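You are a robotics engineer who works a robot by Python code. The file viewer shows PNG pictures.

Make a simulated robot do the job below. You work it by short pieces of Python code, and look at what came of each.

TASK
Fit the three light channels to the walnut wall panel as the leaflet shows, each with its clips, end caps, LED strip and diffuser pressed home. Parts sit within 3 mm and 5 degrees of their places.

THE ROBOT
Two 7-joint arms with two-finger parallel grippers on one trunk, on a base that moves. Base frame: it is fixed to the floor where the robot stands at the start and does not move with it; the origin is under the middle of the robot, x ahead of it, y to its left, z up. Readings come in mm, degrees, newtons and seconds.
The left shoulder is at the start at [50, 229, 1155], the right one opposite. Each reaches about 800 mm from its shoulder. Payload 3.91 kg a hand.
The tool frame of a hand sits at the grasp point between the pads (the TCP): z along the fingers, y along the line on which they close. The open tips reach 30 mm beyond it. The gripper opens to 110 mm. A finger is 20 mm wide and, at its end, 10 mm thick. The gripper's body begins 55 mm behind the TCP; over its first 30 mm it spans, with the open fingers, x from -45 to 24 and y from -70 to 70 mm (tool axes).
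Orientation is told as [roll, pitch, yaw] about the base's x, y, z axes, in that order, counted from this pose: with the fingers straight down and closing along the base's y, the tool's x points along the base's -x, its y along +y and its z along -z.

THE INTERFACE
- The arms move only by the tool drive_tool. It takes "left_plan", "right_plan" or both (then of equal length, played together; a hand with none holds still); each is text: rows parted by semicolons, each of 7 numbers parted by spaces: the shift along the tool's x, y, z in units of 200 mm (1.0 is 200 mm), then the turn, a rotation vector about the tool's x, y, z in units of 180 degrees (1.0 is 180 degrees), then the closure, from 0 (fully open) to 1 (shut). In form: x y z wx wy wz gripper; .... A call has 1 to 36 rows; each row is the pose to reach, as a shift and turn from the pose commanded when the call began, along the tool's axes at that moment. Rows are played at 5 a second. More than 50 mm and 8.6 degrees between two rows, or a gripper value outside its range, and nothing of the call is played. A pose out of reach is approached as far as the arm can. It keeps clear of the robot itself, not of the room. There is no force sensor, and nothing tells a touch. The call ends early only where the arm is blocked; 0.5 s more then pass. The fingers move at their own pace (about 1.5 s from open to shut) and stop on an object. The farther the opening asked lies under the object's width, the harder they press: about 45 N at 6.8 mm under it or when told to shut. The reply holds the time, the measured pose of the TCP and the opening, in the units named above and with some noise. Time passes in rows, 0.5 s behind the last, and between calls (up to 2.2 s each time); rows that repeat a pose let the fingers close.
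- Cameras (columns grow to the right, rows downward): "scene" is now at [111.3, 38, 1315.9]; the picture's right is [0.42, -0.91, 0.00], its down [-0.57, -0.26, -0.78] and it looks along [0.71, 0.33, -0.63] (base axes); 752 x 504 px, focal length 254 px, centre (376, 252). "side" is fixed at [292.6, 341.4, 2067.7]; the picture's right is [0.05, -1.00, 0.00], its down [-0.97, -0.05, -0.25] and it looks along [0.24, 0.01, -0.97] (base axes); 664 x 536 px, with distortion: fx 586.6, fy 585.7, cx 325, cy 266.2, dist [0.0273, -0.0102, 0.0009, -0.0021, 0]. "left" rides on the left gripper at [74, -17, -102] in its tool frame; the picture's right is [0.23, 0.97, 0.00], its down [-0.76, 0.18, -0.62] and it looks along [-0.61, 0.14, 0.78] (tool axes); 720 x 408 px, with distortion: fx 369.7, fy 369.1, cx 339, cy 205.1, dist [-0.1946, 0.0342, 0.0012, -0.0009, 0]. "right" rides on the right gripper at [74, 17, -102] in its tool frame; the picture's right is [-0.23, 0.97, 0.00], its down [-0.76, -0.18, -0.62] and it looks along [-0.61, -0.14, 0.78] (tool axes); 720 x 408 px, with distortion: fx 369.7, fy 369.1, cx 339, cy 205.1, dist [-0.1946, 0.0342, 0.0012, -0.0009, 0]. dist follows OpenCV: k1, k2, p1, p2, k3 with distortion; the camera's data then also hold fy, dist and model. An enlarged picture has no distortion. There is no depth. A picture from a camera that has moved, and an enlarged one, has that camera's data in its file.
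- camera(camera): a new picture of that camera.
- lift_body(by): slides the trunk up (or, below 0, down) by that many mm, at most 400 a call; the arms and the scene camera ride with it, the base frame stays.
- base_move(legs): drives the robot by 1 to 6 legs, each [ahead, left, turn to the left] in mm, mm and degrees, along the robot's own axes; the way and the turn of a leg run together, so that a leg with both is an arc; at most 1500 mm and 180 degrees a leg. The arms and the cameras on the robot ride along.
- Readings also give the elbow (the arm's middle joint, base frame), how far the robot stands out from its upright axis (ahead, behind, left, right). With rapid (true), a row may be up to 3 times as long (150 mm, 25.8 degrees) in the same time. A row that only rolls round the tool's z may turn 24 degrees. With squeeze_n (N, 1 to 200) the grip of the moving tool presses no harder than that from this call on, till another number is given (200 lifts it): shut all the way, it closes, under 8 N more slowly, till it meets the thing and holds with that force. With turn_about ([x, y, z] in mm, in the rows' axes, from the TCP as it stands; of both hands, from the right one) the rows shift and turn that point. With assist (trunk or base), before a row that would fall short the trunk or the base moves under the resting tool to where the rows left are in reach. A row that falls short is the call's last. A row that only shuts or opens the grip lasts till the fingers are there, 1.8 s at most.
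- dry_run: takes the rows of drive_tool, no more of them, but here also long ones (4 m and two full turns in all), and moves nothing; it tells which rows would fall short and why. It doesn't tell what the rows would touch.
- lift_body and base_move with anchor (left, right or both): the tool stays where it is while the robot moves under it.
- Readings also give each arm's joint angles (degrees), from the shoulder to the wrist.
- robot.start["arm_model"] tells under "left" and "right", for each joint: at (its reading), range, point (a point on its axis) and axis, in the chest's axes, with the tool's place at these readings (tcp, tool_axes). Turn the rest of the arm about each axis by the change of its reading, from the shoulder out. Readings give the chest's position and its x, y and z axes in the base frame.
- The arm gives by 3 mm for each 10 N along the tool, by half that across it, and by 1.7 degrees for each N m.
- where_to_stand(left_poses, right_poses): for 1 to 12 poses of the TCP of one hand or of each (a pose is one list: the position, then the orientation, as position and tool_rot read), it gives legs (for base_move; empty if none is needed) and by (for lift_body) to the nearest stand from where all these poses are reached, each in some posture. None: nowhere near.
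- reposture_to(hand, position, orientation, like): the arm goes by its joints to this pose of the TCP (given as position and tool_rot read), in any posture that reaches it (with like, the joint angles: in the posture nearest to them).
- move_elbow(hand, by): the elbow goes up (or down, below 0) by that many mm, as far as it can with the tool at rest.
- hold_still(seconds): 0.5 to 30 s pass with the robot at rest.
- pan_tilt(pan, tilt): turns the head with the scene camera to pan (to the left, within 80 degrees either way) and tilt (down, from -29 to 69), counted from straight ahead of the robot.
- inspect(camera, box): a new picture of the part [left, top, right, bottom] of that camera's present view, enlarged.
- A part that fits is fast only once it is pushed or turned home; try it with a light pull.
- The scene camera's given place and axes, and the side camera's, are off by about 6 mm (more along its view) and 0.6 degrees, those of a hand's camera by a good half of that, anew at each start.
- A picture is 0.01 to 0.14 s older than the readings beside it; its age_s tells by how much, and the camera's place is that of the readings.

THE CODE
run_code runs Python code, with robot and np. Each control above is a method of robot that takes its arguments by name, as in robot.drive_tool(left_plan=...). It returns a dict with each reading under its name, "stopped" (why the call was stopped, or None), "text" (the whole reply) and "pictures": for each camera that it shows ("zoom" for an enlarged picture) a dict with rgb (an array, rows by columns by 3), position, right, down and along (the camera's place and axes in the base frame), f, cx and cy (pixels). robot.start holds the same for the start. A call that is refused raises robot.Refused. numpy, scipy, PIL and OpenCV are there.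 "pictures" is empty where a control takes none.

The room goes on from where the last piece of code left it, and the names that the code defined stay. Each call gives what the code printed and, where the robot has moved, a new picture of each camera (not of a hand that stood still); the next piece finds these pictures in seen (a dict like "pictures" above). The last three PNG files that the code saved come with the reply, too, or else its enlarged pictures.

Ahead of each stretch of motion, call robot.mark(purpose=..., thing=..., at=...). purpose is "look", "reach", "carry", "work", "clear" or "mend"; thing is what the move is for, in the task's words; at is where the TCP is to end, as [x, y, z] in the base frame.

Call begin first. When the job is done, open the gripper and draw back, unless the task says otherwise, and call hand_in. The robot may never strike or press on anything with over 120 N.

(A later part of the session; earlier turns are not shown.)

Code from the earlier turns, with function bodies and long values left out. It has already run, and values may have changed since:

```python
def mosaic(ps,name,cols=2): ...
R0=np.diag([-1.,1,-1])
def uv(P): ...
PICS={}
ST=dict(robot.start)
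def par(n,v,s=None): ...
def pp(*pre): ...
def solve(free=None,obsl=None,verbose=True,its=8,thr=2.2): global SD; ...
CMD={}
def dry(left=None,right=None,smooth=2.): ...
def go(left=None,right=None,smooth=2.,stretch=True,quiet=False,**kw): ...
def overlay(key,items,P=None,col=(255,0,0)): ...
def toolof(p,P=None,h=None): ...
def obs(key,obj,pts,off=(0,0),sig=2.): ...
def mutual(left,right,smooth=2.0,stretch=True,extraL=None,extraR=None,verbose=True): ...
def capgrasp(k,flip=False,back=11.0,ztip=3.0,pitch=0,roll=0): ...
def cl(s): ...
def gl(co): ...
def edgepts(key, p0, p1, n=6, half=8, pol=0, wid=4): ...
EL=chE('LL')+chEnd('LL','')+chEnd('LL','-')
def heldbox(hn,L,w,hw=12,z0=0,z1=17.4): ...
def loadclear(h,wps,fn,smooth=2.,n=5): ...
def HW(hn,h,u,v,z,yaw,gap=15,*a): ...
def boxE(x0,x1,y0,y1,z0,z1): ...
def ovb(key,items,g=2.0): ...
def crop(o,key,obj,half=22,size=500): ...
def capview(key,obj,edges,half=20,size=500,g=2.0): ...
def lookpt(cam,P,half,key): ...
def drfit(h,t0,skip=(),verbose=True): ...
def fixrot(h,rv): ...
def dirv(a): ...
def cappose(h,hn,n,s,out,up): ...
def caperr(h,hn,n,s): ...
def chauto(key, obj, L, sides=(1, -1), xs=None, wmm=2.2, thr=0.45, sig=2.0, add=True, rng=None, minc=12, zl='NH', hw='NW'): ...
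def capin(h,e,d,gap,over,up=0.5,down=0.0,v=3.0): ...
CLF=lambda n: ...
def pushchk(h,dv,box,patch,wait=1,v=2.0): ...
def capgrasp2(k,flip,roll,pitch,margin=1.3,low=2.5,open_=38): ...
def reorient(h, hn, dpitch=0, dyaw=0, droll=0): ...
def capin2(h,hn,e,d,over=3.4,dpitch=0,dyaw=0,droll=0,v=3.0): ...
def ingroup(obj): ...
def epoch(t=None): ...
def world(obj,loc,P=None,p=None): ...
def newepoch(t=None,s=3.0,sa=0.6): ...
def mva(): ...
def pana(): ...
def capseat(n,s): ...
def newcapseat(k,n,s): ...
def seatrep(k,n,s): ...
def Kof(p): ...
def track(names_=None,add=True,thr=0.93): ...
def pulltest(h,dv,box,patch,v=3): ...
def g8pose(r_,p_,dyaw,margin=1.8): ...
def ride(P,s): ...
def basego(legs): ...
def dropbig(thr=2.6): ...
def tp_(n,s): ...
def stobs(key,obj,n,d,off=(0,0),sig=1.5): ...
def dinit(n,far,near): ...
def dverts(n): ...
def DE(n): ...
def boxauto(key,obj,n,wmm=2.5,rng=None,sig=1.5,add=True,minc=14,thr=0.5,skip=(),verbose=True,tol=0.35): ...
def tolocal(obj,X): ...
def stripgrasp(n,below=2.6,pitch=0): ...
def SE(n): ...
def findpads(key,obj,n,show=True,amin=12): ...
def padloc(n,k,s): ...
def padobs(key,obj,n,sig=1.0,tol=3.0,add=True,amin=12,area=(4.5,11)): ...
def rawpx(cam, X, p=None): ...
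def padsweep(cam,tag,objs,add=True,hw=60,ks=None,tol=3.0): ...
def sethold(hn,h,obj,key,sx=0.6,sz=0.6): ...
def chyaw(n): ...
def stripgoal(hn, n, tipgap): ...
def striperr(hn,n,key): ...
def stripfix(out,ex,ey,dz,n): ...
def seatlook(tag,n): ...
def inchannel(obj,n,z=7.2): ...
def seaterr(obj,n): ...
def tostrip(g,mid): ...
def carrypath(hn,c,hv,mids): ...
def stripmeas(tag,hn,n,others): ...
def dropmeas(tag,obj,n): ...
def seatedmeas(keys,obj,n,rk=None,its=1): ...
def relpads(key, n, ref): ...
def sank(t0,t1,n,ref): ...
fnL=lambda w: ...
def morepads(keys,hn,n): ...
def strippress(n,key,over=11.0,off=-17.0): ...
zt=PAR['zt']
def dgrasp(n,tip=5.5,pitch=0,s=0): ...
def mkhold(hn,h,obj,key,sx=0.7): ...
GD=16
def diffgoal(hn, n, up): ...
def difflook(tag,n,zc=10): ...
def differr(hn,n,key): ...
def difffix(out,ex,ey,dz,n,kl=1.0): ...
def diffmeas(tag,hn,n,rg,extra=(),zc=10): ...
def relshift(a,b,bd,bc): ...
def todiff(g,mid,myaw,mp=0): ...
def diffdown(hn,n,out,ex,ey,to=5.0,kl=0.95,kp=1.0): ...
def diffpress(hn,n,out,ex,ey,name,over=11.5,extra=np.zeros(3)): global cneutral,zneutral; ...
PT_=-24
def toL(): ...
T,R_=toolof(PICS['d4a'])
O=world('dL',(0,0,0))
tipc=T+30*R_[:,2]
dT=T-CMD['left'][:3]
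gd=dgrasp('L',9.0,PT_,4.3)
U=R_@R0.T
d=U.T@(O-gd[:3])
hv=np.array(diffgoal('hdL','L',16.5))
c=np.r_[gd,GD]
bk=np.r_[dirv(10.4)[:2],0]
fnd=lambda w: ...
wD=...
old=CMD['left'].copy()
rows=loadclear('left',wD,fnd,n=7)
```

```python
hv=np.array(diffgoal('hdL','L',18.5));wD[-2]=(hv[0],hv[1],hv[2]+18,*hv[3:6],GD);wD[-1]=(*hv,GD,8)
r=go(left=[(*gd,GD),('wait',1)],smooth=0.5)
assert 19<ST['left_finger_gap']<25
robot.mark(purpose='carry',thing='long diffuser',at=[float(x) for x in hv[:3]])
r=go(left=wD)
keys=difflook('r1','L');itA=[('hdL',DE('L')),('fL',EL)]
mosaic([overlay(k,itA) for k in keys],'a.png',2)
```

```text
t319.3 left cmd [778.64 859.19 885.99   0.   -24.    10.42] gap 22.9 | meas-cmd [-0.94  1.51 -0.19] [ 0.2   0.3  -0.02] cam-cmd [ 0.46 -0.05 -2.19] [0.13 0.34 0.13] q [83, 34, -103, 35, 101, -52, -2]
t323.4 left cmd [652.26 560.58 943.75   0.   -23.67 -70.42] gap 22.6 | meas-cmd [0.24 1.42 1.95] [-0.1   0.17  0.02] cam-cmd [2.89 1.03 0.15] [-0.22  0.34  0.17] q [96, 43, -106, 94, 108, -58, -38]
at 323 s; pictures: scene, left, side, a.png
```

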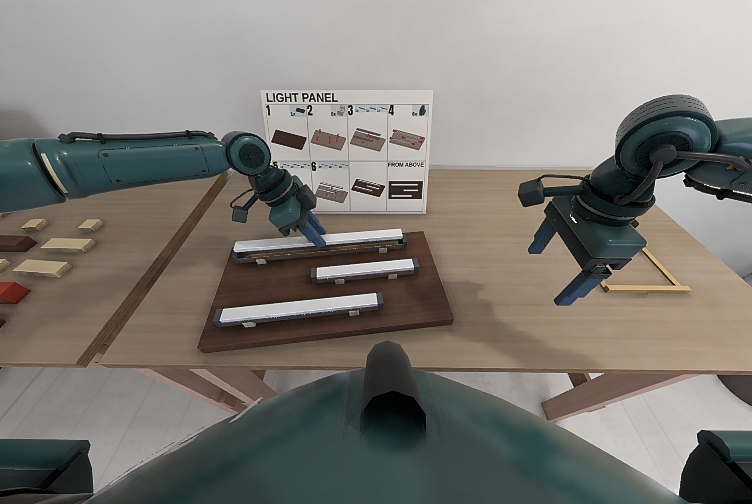

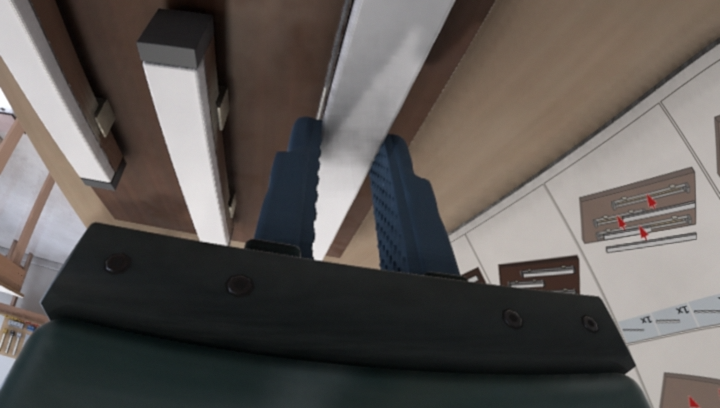

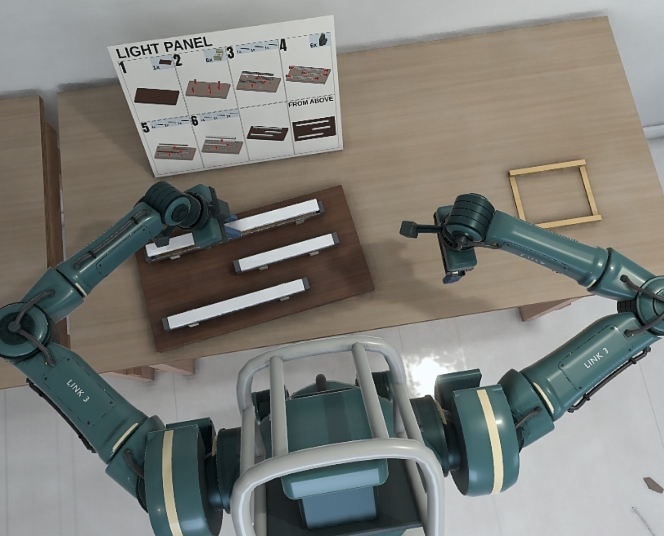

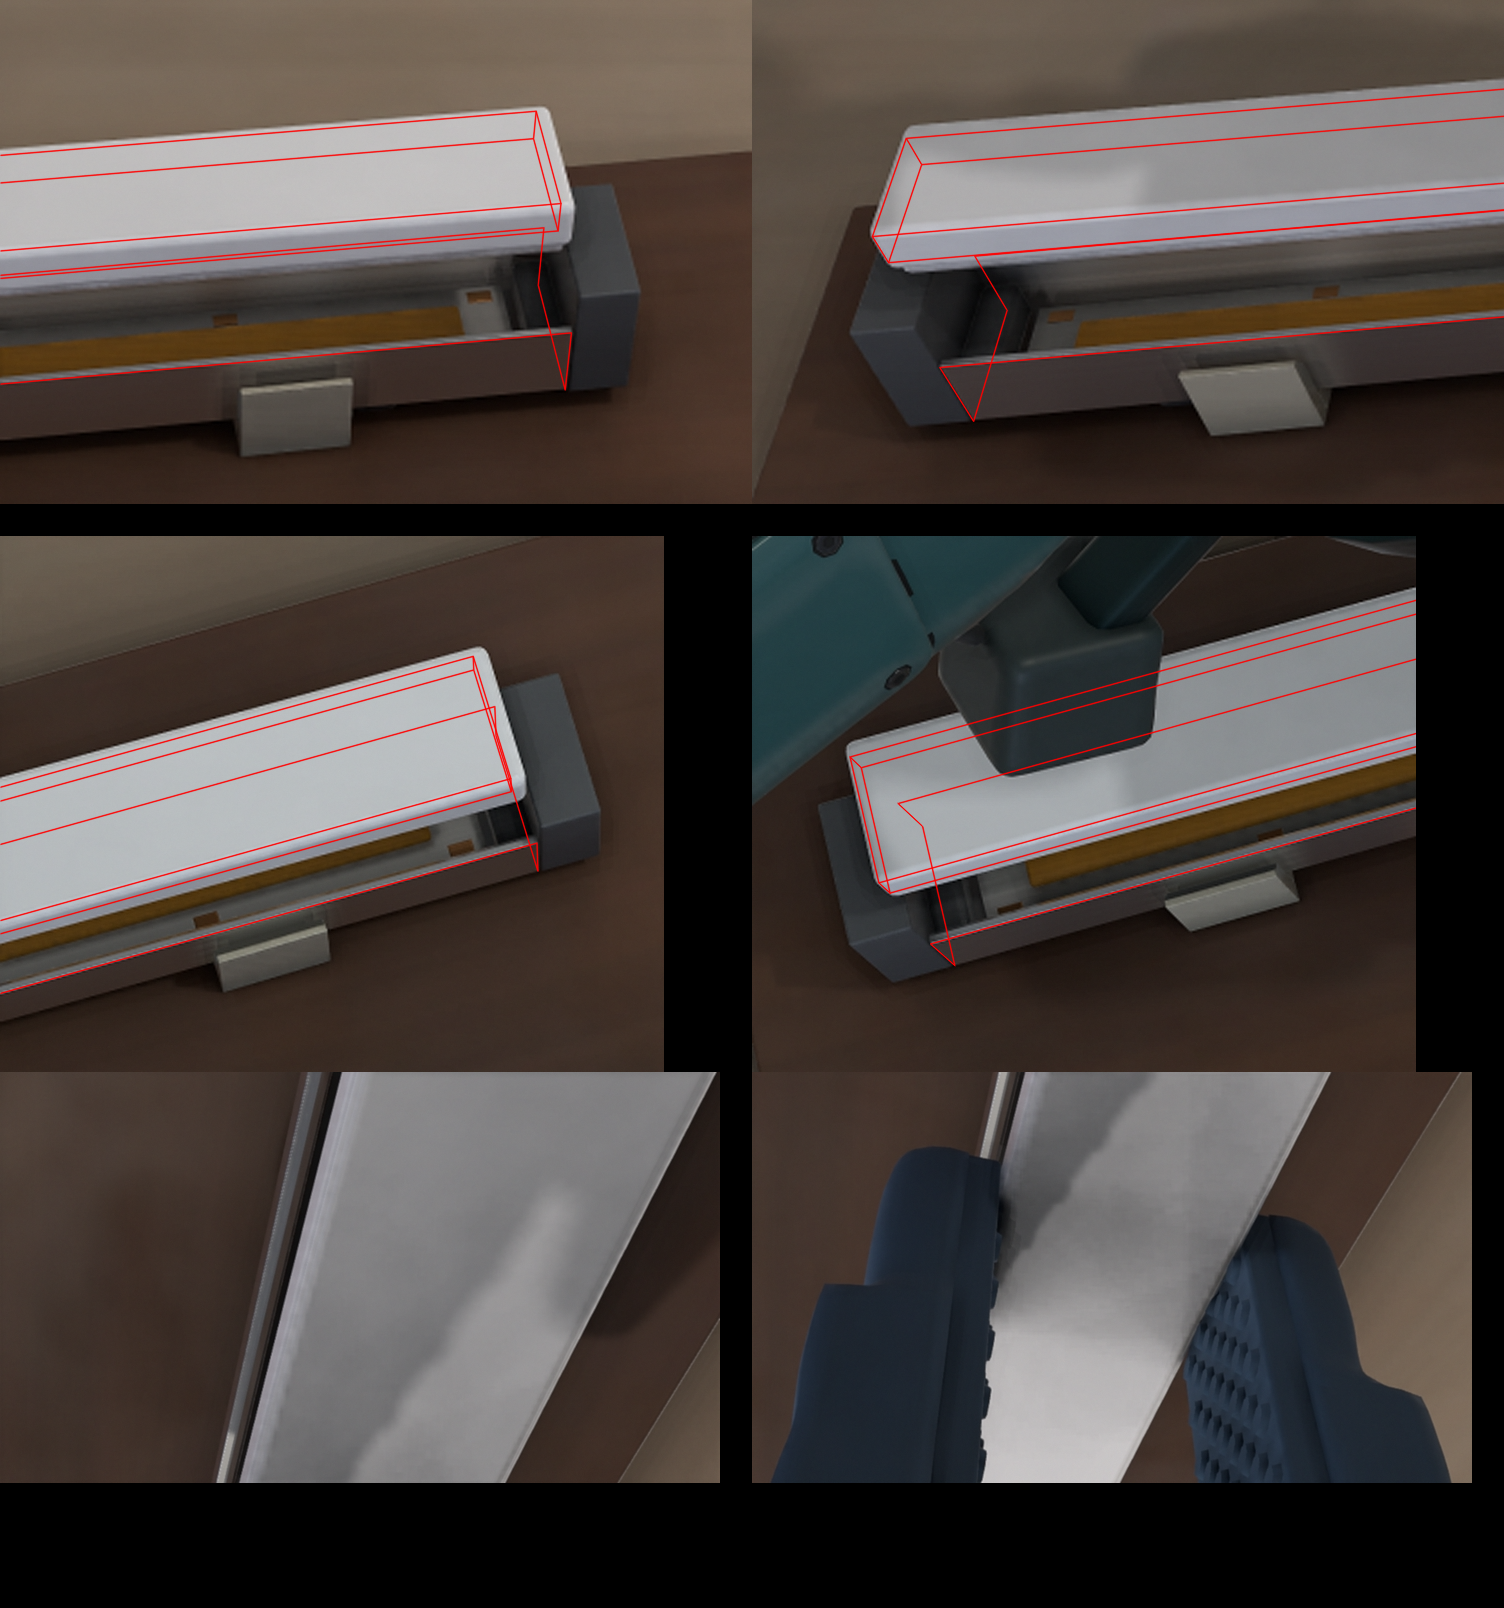

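```python
rgL=[lambda x,y:True,lambda x,y:True,lambda x,y:True,lambda x,y:x<180 or x>430 or y>275]
def measL(tag,keys,skipB=True):
    for k,f_ in zip(keys[:4],rgL): boxauto(k,'hdL','L',wmm=1.4,rng=f_,skip=('side-B',) if ('scene' in k and skipB) else ())
    boxauto(tag+'a','hdL','L',wmm=1.0)
measL('r1',keys)
for k,s in zip(keys[:4],(1,-1,1,-1)): chauto(k,'fL','LL',sides=(-1,),wmm=1.0,xs=s*np.arange(110,177,6.))
chauto('r1a','fL','LL',sides=(-1,),wmm=1.0)
obs('r1scener','fL',[(('LL','-NW','NH'),(571,331))],(0,0),1.5);obs('r1scenel','fL',[(('-LL','-NW','NH'),(941-752,366))],(0,0),1.5)
solve(verbose=False);out,ex,ey=differr('hdL','L','r1a');pp('hdL');print(toolof(PICS['r1a'])[0]-CMD['left'][:3])
mosaic([overlay(k,itA) for k in keys[:4]],'a.png',2)
```

```text
r1scener hdL end+H 5/5 [-0.5 -0.4]; side+H 28/28 [0.8 0.6 0.5]
r1scenel hdL side+H 30/30 [-0.2 -0.4 -0.5]; end-H 5/5 [0.9 0.8]
r1sider hdL end+H 5/5 [-0.8 -0.8]; side+H 25/25 [ 0.1  0.1 -0. ]; side-B 27/27 [-0.1 -0.   0.1]
r1sidel hdL side+H 16/16 [-0.6 -0.6 -0.8]; side-B 27/27 [0.6 0.8 0.8]; end-H 5/5 [1. 1.]
r1a hdL side+H 13/13 [-0.2 -0.2 -0.2]; side-B 14/14 [0.  0.  0.1]
r1scener fL -1 n 12 / 12 dev mm [ 0.29 -0.03  0.3   0.09]
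r1scenel fL -1 n 12 / 12 dev mm [ 0.31 -0.02  0.08  0.19]
r1sider fL -1 n 12 / 12 dev mm [-0.01 -0.   -0.   -0.  ]
r1sidel fL -1 n 12 / 12 dev mm [-0.01 -0.09 -0.01 -0.01]
r1a fL -1 n 9 / 9 dev mm [-0.53 -0.57 -0.54 -0.56]
left end/centre/right end: axial [-0.42 -0.42 -0.43] lateral [1.57 1.29 1.02] over seat [20.9  19.58 18.26] roll -0.47
hdL.x=-6.99(0.67); hdL.y=0.01(0.16); hdL.z=-36.72(0.46); hdL.a=-0.05(0.11); hdL.r=-0.37(0.69); hdL.p=23.92(0.15)
[1.   1.18 1.16]
at 323 s; pictures: a.png
```

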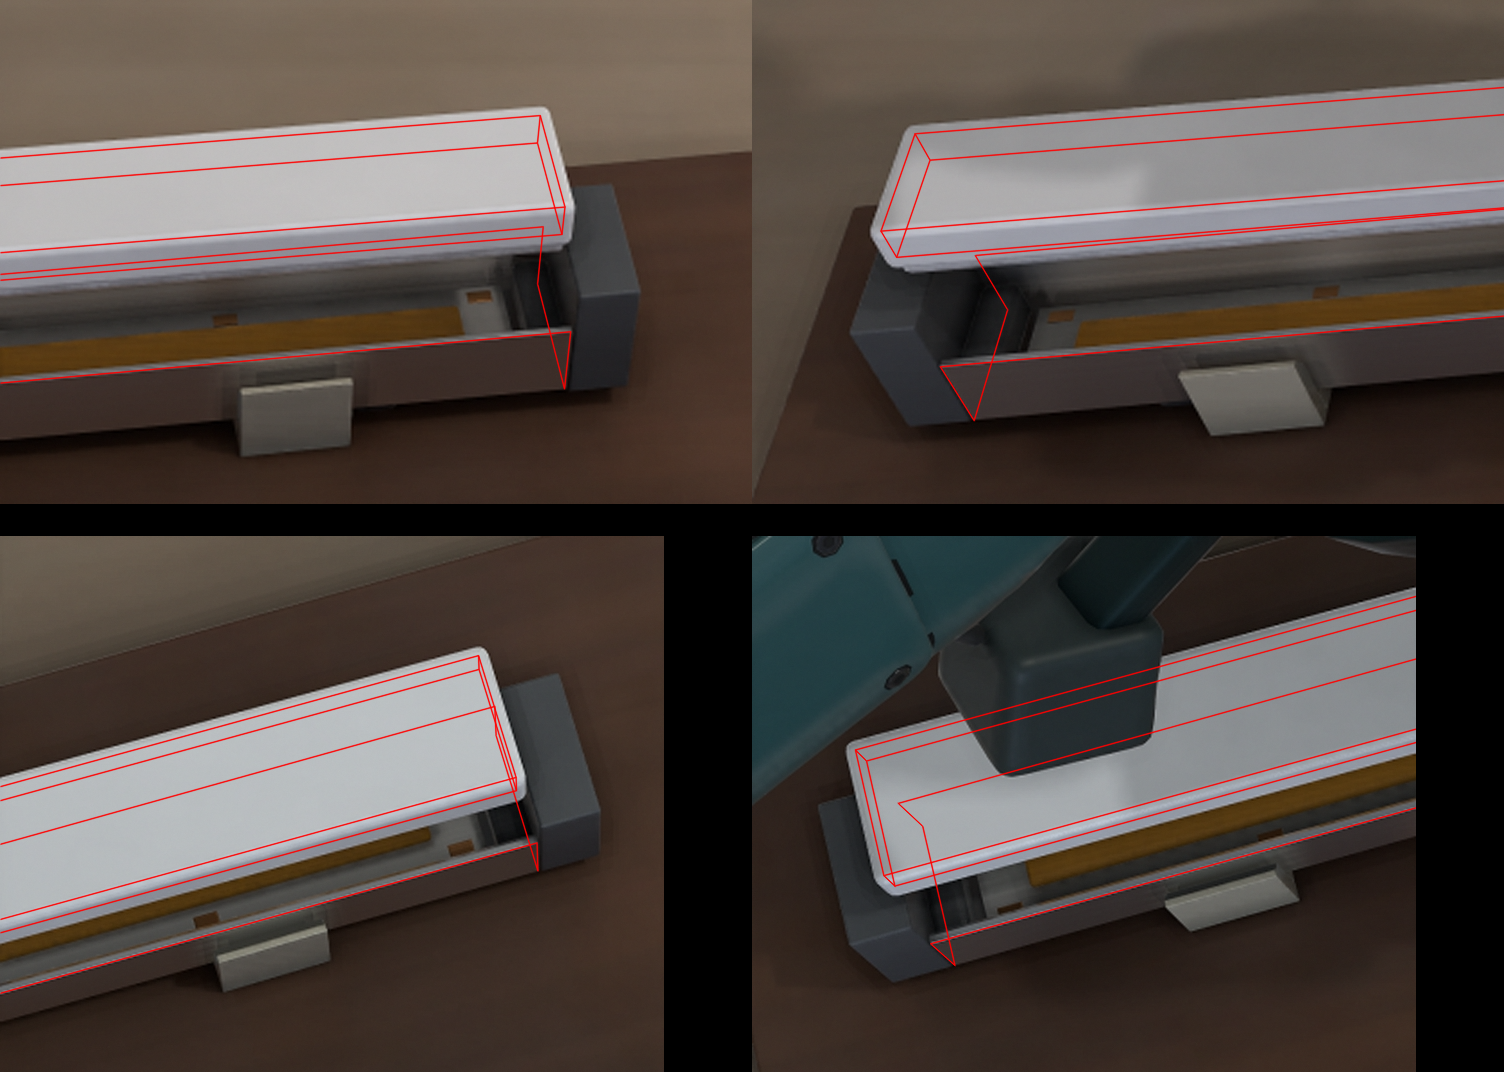

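```python
o2=out.copy();o2[:,0]-=0.3
r=diffdown('hdL','L',o2,ex,ey,to=10.2,kl=1.05)
keys=difflook('r2','L');rgL=[lambda x,y:True,lambda x,y:True,lambda x,y:True,lambda x,y:x<185 or x>440 or y>290]
measL('r2',keys)
for k,s in zip(keys[:4],(1,-1,1,-1)): chauto(k,'fL','LL',sides=(-1,),wmm=1.0,xs=s*np.arange(110,177,6.))
solve(verbose=False);out,ex,ey=differr('hdL','L','r2a')
mosaic([PICS[k] for k in keys],'a.png',2)
```

```text
dp -0.42 dy 0.09 [-1.04 -1.14  0.  ]
t324.5 left cmd [651.12 559.69 934.31   0.   -24.09 -70.33] gap 22.6 | meas-cmd [0.38 2.31 1.29] [-0.3   0.19 -0.17] cam-cmd [ 1.64  1.93 -0.19] [-0.39  0.3   0.21] q [94, 43, -106, 95, 107, -57, -38]
r2scener hdL end+H 5/5 [-0.3 -0.3]; side+H 28/28 [-0.8 -0.5 -0.4]
r2scenel hdL side+H 29/29 [0.2 0.4 0.7]; end-H 5/5 [0.6 0.7]
r2sider hdL end+H 5/5 [-0.3 -0.3]; side+H 25/25 [-0.9 -0.7 -0.5]; side-B 28/28 [0.8 0.6 0.5]
r2sidel hdL side+H 14/14 [0.2 0.2 0.4]; side-B 26/26 [-0.1 -0.2 -0.4]; end-H 5/5 [0.5 0.5]
r2a hdL side+H 12/12 [-0. -0.  0.]; side-B 14/14 [-0. -0. -0.]
r2scener fL -1 n 12 / 12 dev mm [ 0.29 -0.14  0.19  0.09]
r2scenel fL -1 n 12 / 12 dev mm [ 0.31 -0.02  0.08  0.19]
r2sider fL -1 n 12 / 12 dev mm [-0.01 -0.17 -0.   -0.  ]
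r2sidel fL -1 n 12 / 12 dev mm [-0.   -0.   -0.01 -0.01]
left end/centre/right end: axial [-0.6 -0.6 -0.6] lateral [ 0.28 -0.02 -0.32] over seat [ 9.58  9.96 10.34] roll -0.68
at 325 s; pictures: scene, left, side, a.png
```

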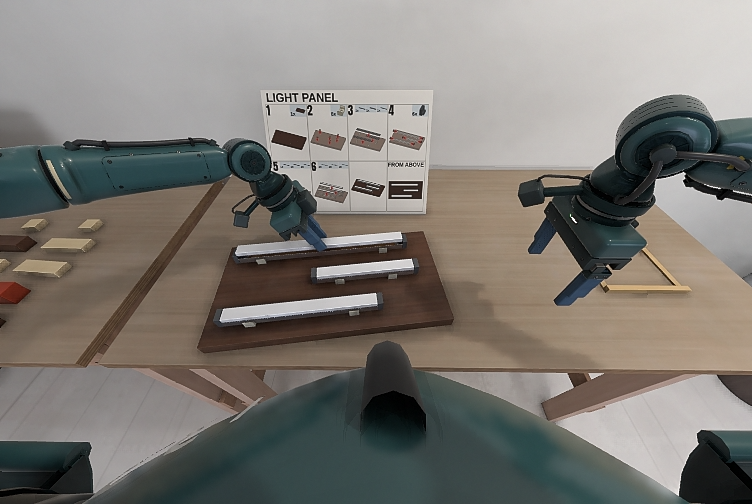

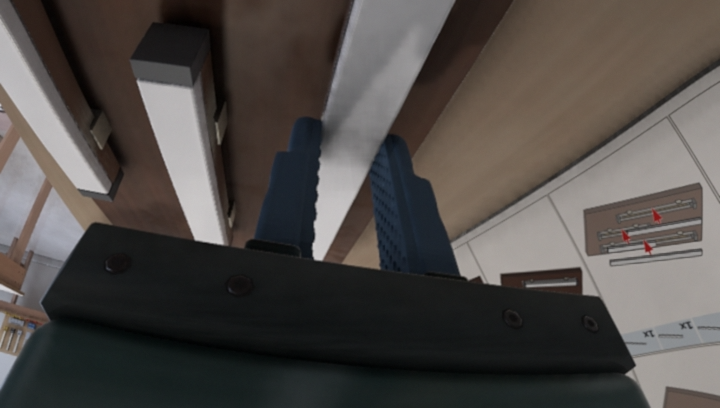

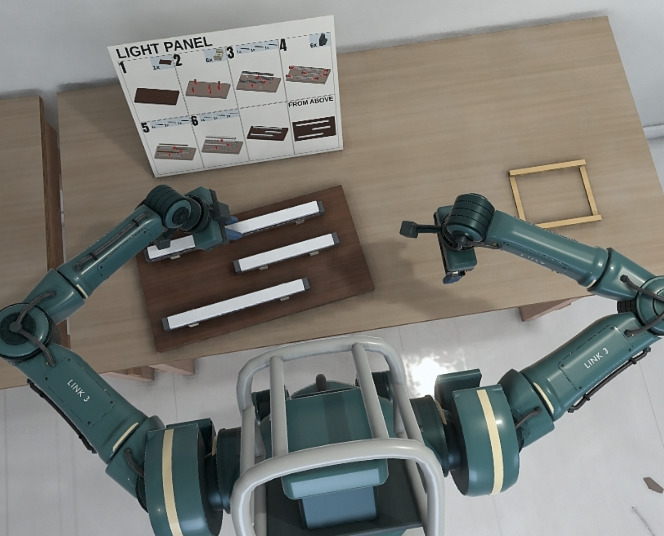

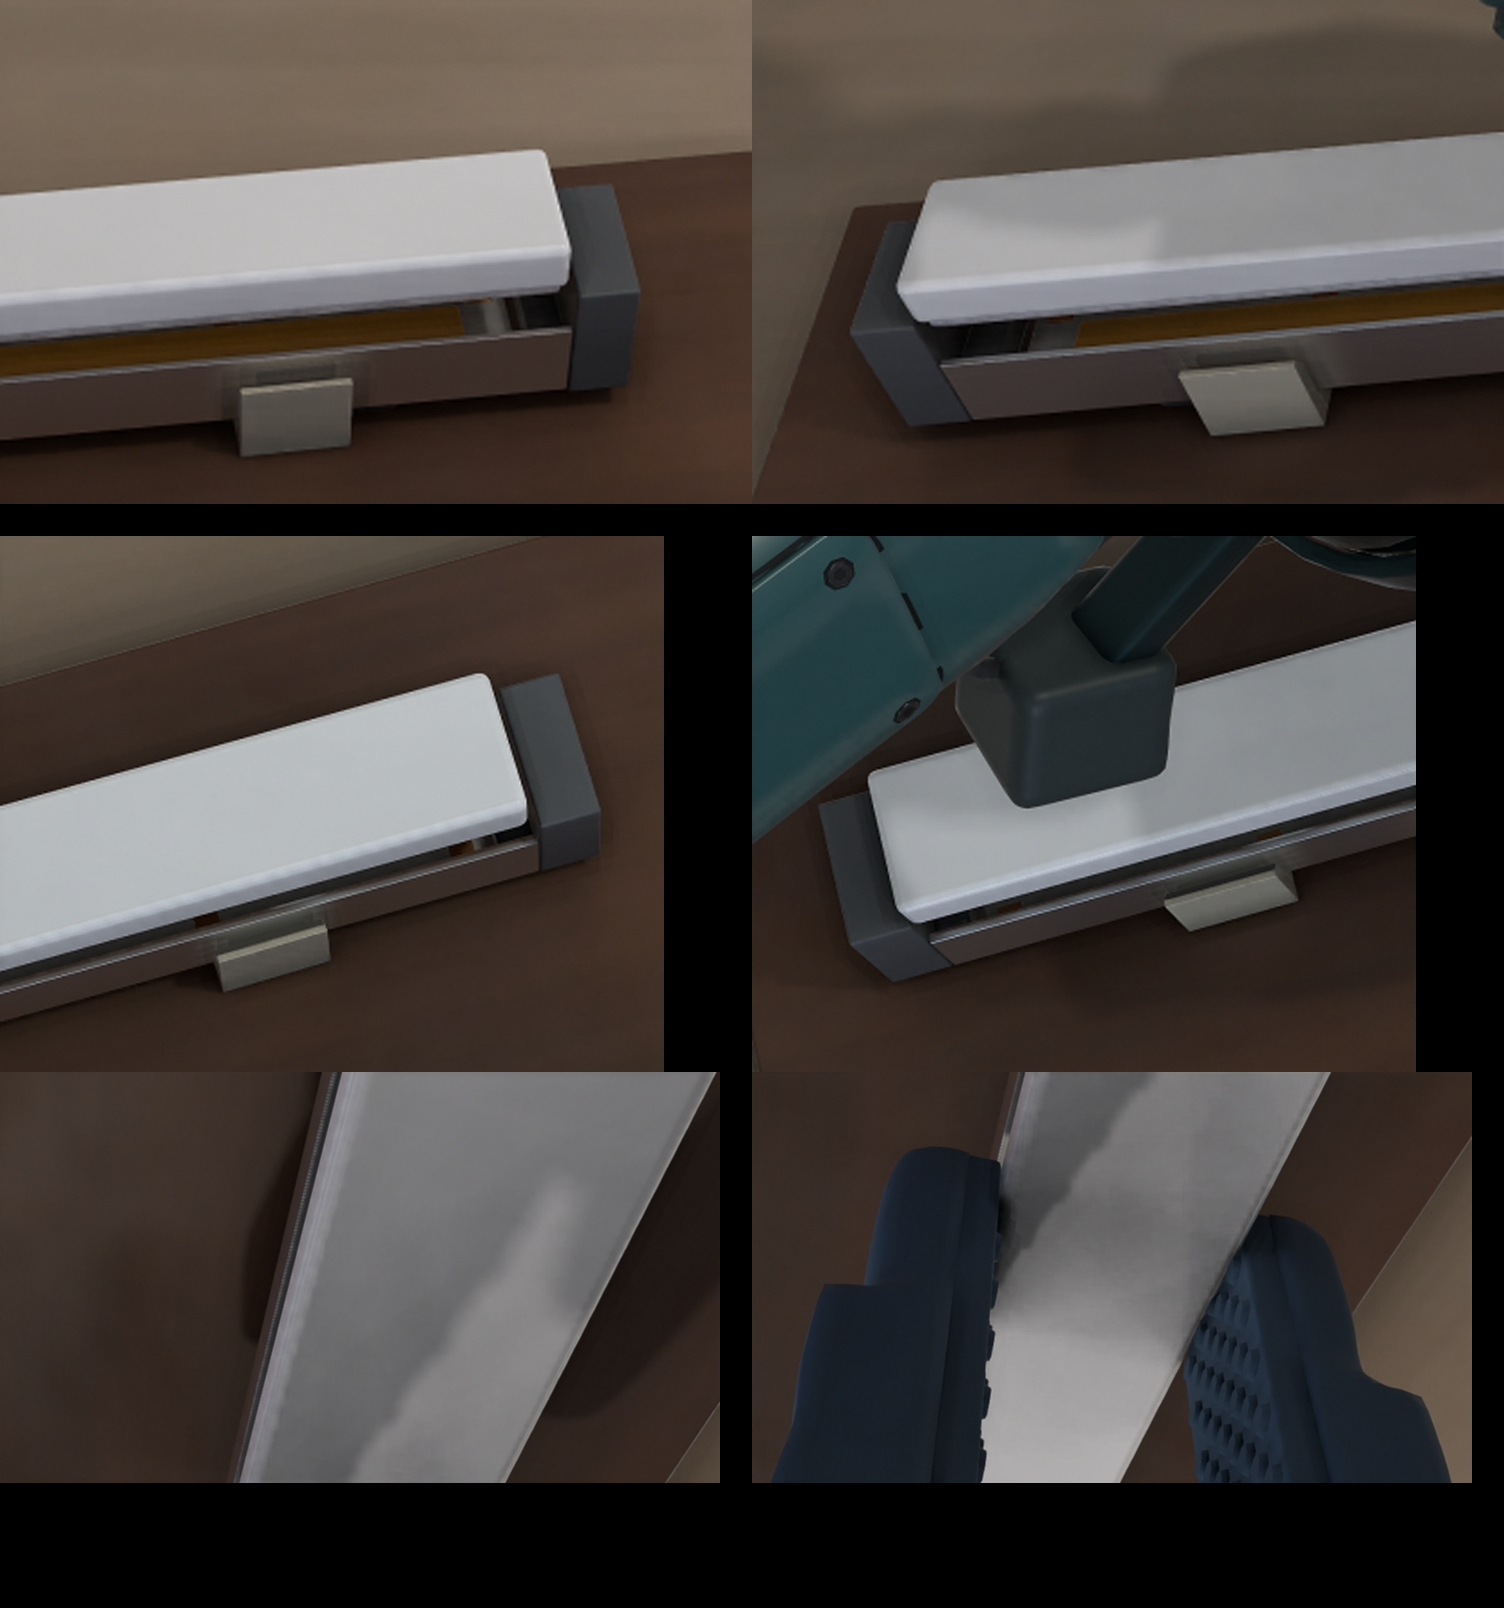

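```python
o2=out.copy();o2[:,0]-=0.35
d,dy=difffix(o2,ex,ey,0,'L',1.0);dp=0.7*np.degrees((out[2,2]-out[0,2])/360)
c=reorient('left','hdL',dpitch=dp,dyaw=dy*0.8);c[:3]+=d;c2=c.copy();c2[2]-=out[1,2]-5
r=go(left=[(*c,1.2),(*c2,2.6)],smooth=0.5)
keys=difflook('r3','L');rgL=[lambda x,y:True,lambda x,y:True,lambda x,y:True,lambda x,y:x<190 or x>445 or y>300]
measL('r3',keys)
solve(verbose=False);out,ex,ey=differr('hdL','L','r3a')
mosaic([PICS[k] for k in keys],'a.png',2)
```

```text
t325.6 left cmd [651.46 558.74 929.36   0.   -24.01 -70.26] gap 22.6 | meas-cmd [0.64 2.46 0.24] [-0.3   0.21 -0.24] cam-cmd [2.16 1.3  0.05] [-0.31  0.28  0.11] q [94, 43, -106, 94, 107, -56, -38]
r3scener hdL end+H 5/5 [-0.9 -0.9]; side+H 28/28 [-0.6 -0.3 -0.2]
r3scenel hdL side+H 28/28 [0.3 0.5 0.6]; end-H 5/5 [0.7 0.8]
r3sider hdL end+H 5/5 [-0.8 -0.8]; side+H 26/26 [-0.1  0.   0.1]; side-B 27/28 [ 0.1  0.  -0.2]
r3sidel hdL side+H 13/13 [0.6 0.6 0.8]; side-B 25/25 [-0.6 -0.7 -0.8]; end-H 5/5 [0.8 0.8]
r3a hdL side+H 12/12 [-0. -0. -0.]; side-B 14/14 [-0. -0.  0.]
left end/centre/right end: axial [0.86 0.86 0.86] lateral [-0.14 -0.38 -0.63] over seat [4.25 4.34 4.44] roll -0.68
at 326 s; pictures: scene, left, side, a.png
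```

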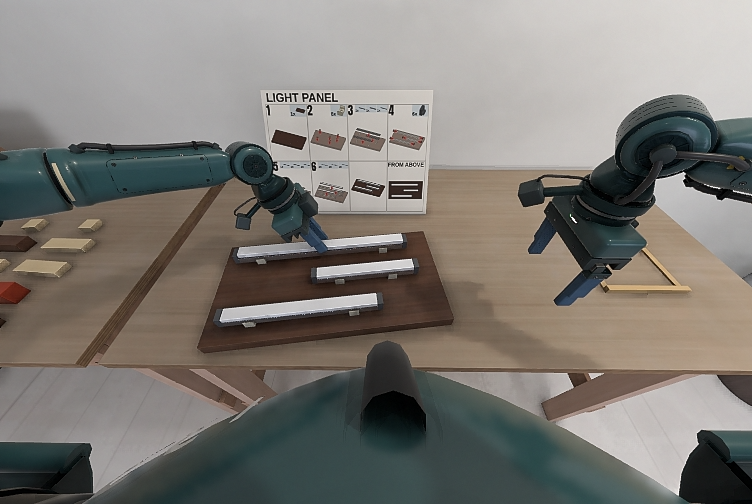

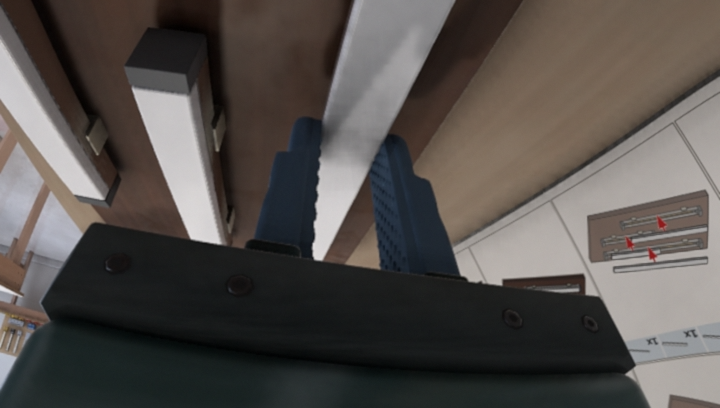

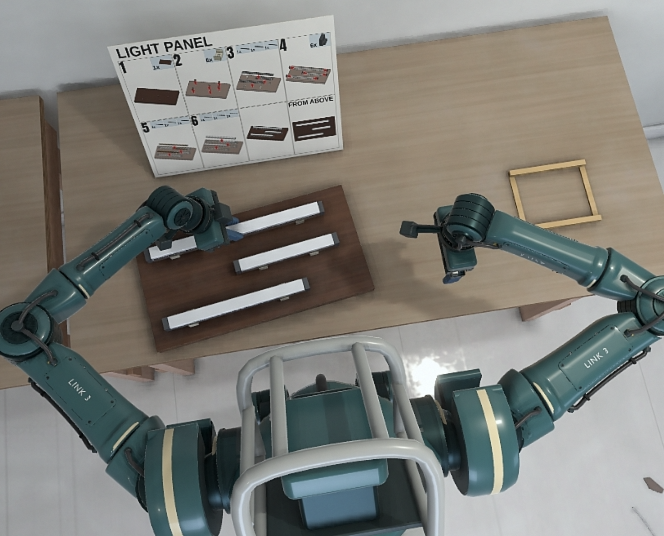

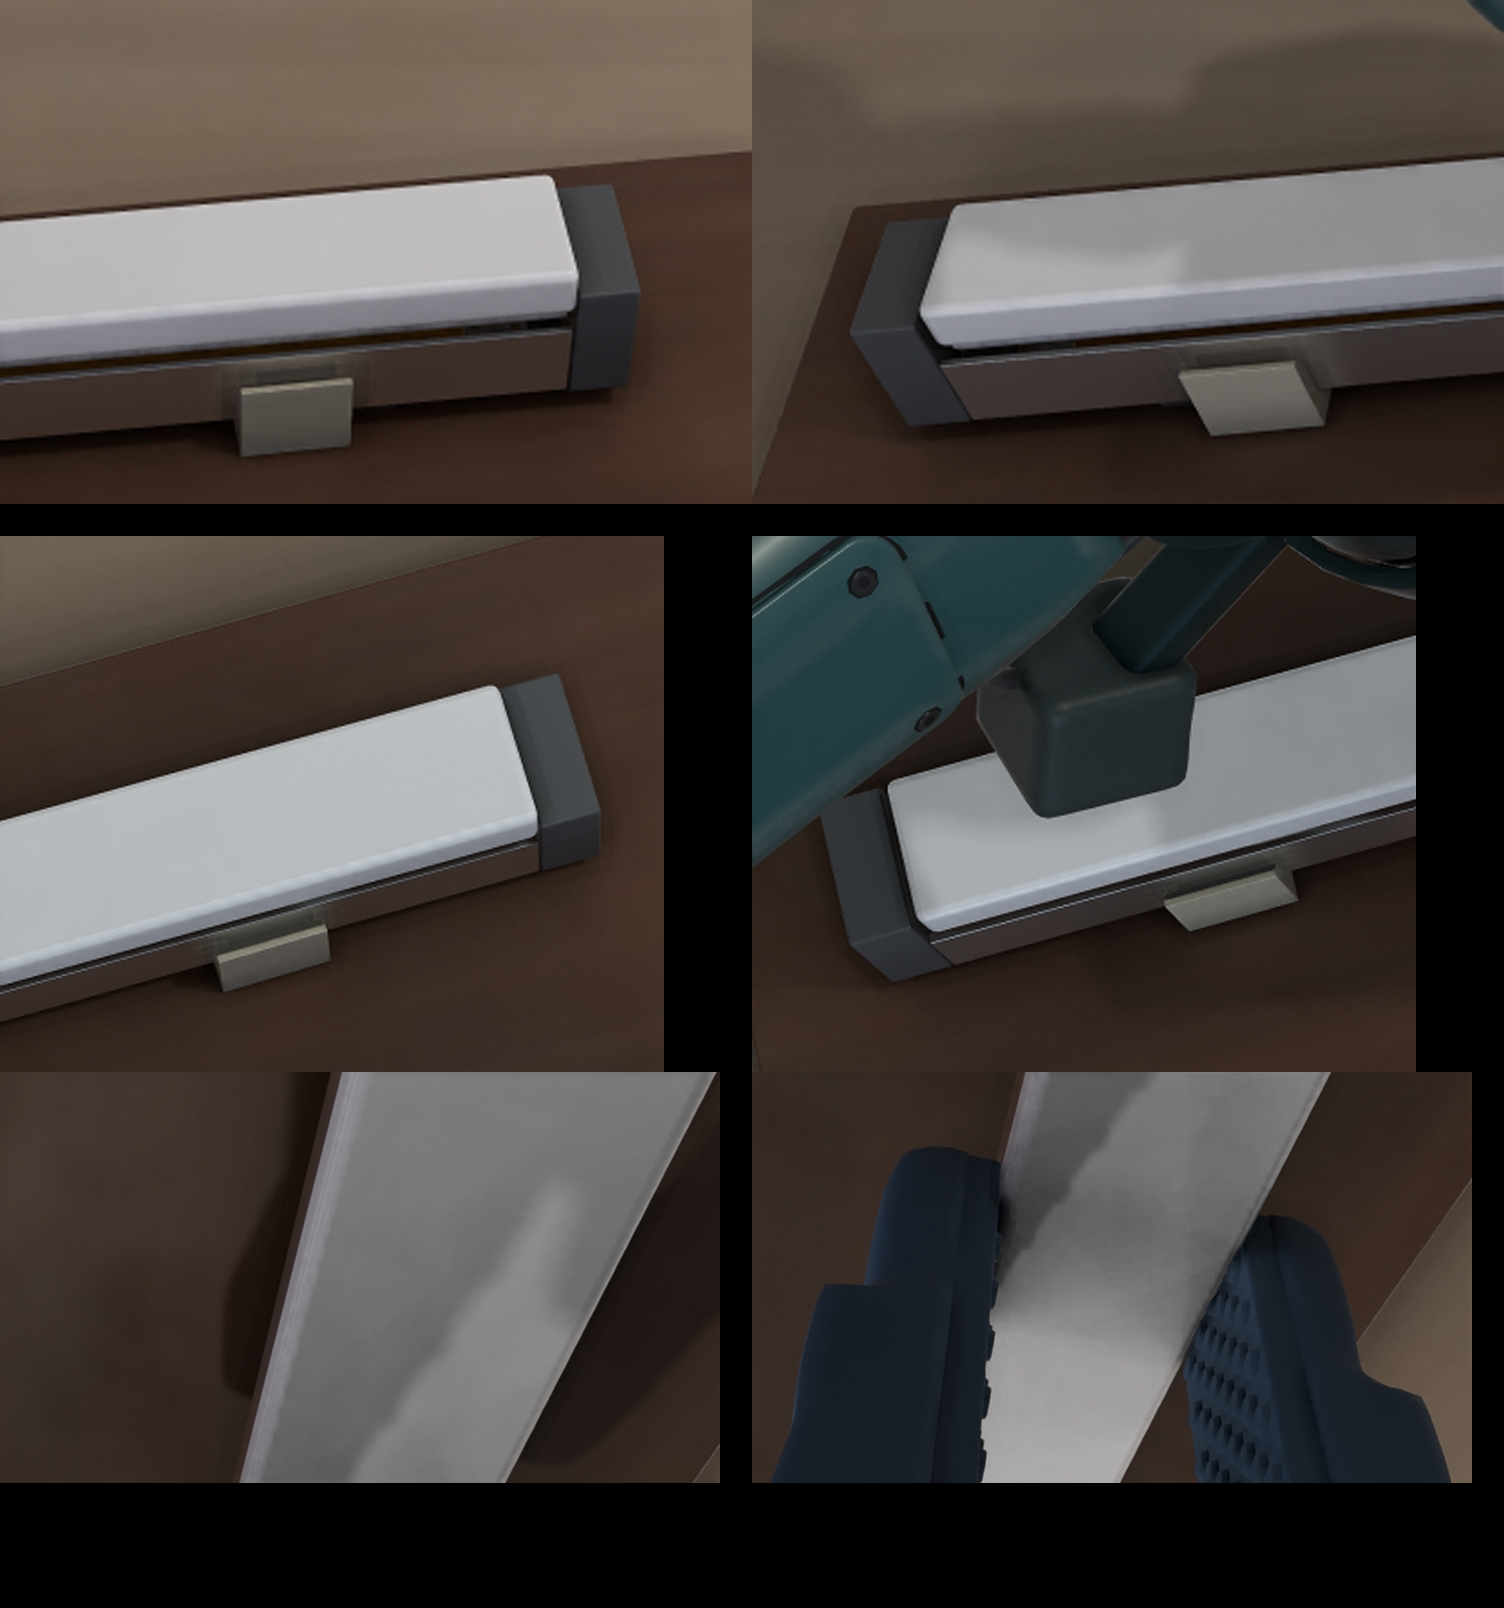

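```python
o2=out.copy();o2[:,0]-=0.15
r=diffpress('hdL','L',o2,ex,ey,'long diffuser',over=10.8,extra=2.1*ex)
keys=difflook('r4','L');mosaic([PICS[k] for k in keys],'a.png',2);o=track(add=False)
```

```text
t327.1 left cmd [652.29 557.54 914.23   0.   -23.97 -70.18] gap 22.6 | meas-cmd [ 0.01  3.86 11.67] [ 0.1   0.17 -0.32] cam-cmd [ 0.73  4.11 10.36] [-0.08  0.25 -0.14] q [93, 43, -106, 94, 106, -56, -38]
{'S1': [-0.97, 15.74, 0.95], 'S2': [-1.49, 10.0, 0.94], 'M2': [2.26, 14.15, 0.93], 'L1': [-3.23, 24.33, 0.93]}
at 327 s; pictures: scene, left, side, a.png
```

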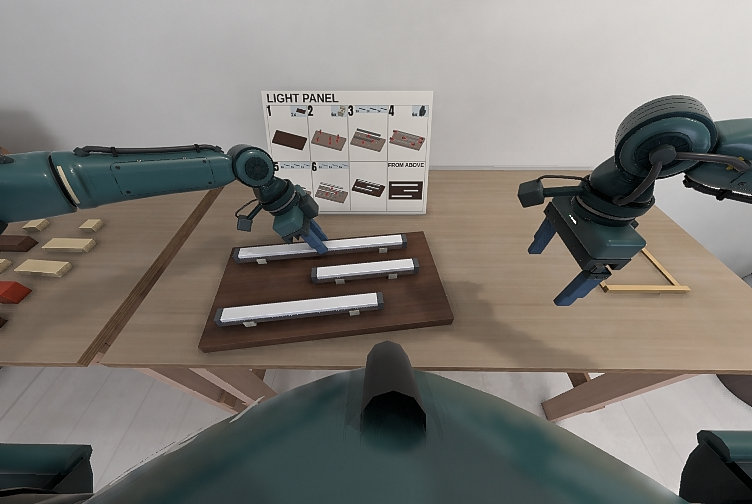

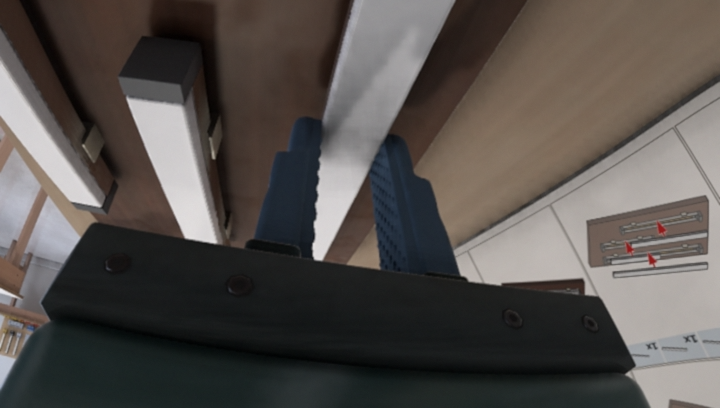

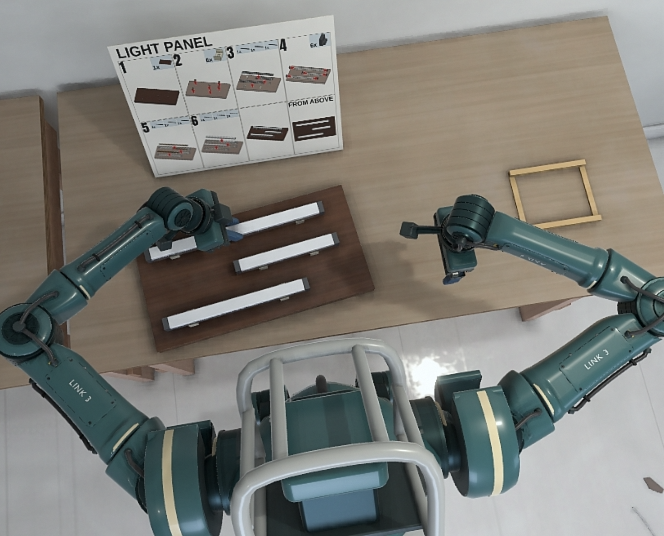

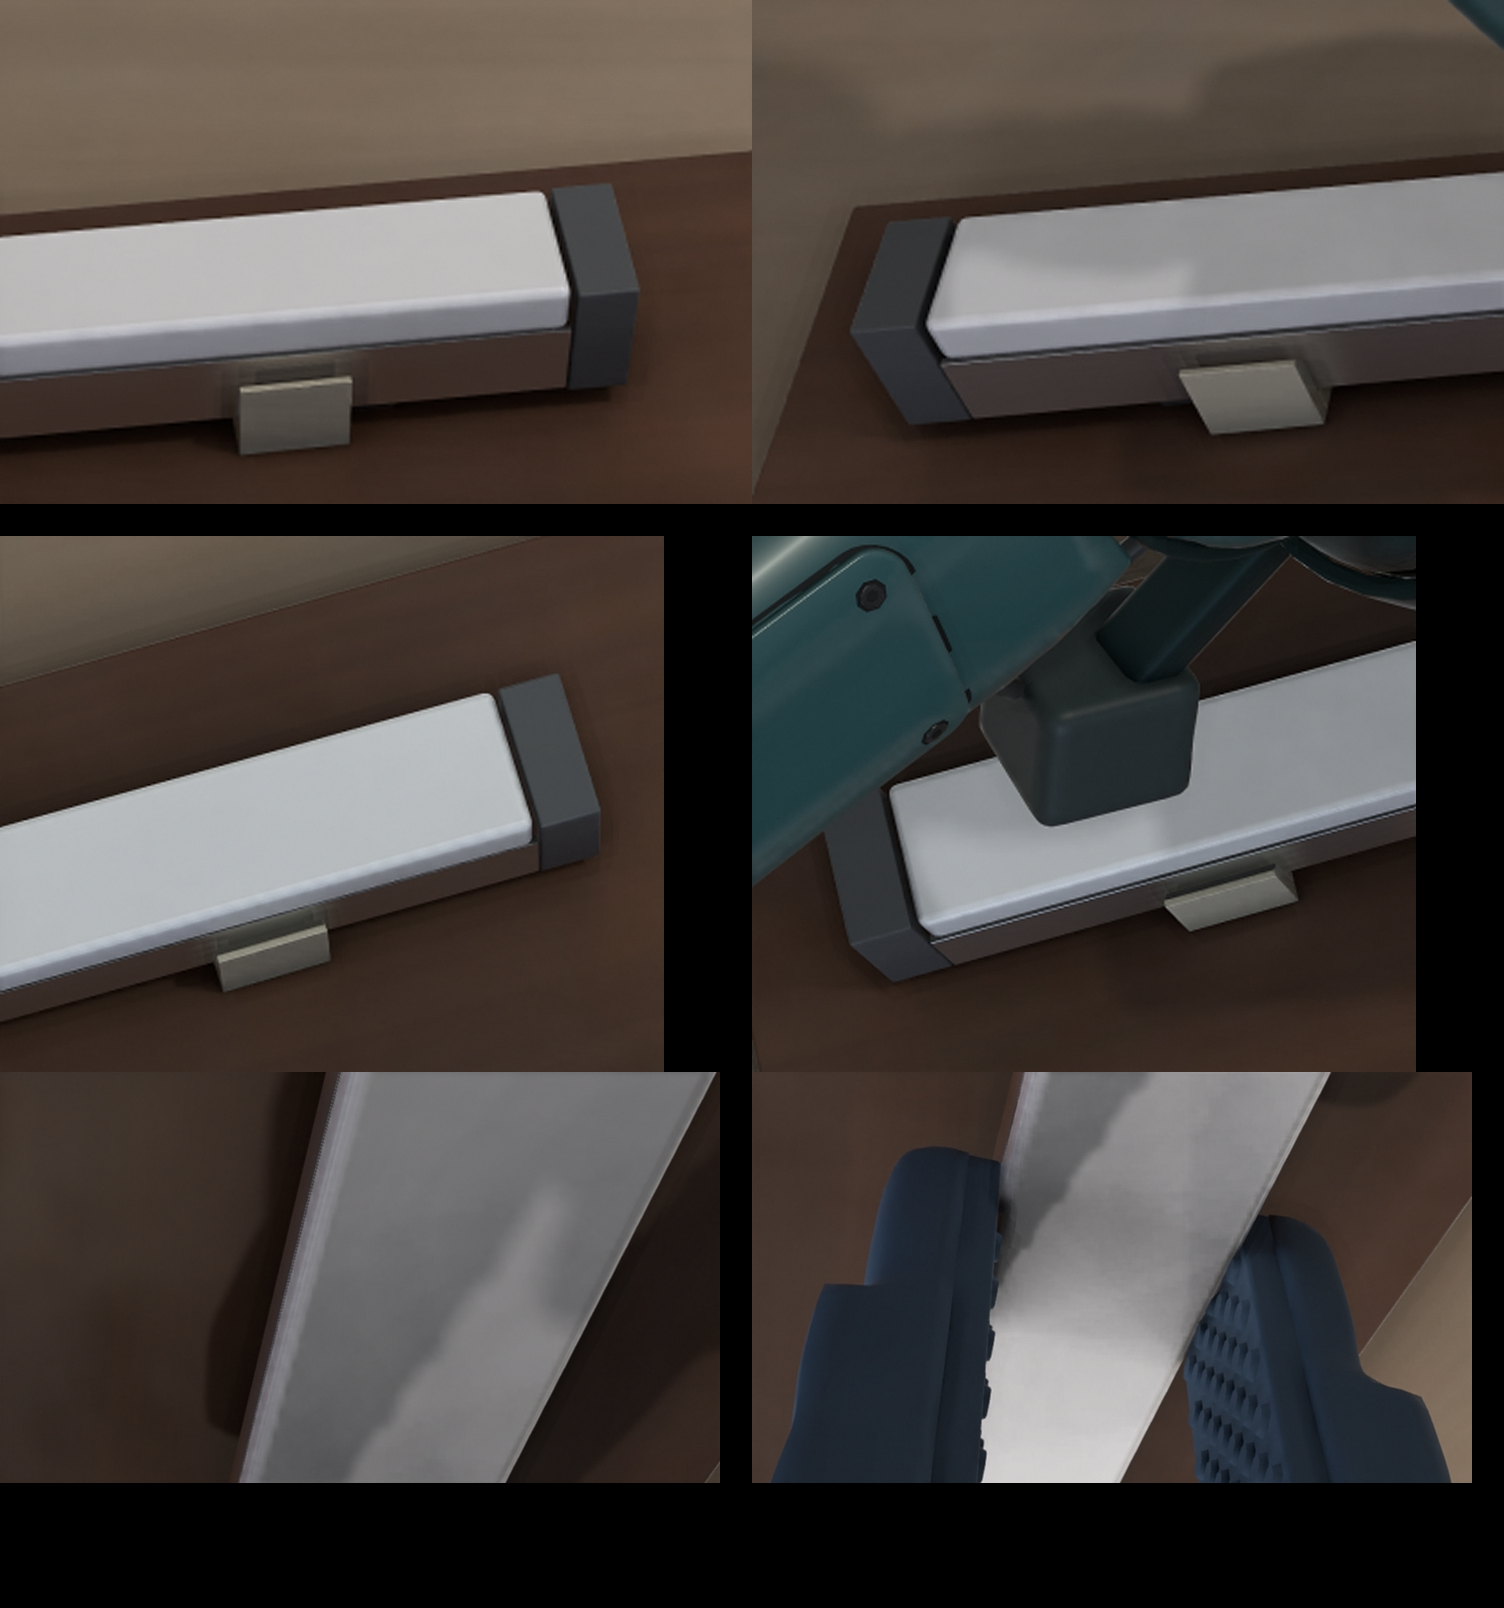

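```python
c=cneutral.copy();c[2]+=1.9;c[:3]-=0.35*ex
r=go(left=[(*c,6),('wait',1)],smooth=0.5)
k2=difflook('r5','L')
relshift('r4scener','r5scener',(470,182,550,225),(225,365,370,465));relshift('r4scenel','r5scenel',(205,208,300,250),(415,350,590,445))
mosaic([PICS[k] for k in k2[:4]],'a.png',2)
```

```text
t328.0 left cmd [651.47 559.85 926.93   0.   -23.97 -70.18] gap 22.6 | meas-cmd [ 0.83  1.55 -1.03] [ 0.1   0.27 -0.32] cam-cmd [ 1.66  1.8  -2.32] [-0.14  0.28 -0.13] q [93, 43, -106, 94, 106, -56, -38]
r4scener part [0.11 0.58 1.  ] fixed [0.77 0.31 0.99] rel px [-0.66  0.27]
r4scenel part [-0.2  -0.97  1.  ] fixed [-0.01  0.52  1.  ] rel px [-0.19 -1.49]
at 328 s; pictures: scene, side, a.png
```

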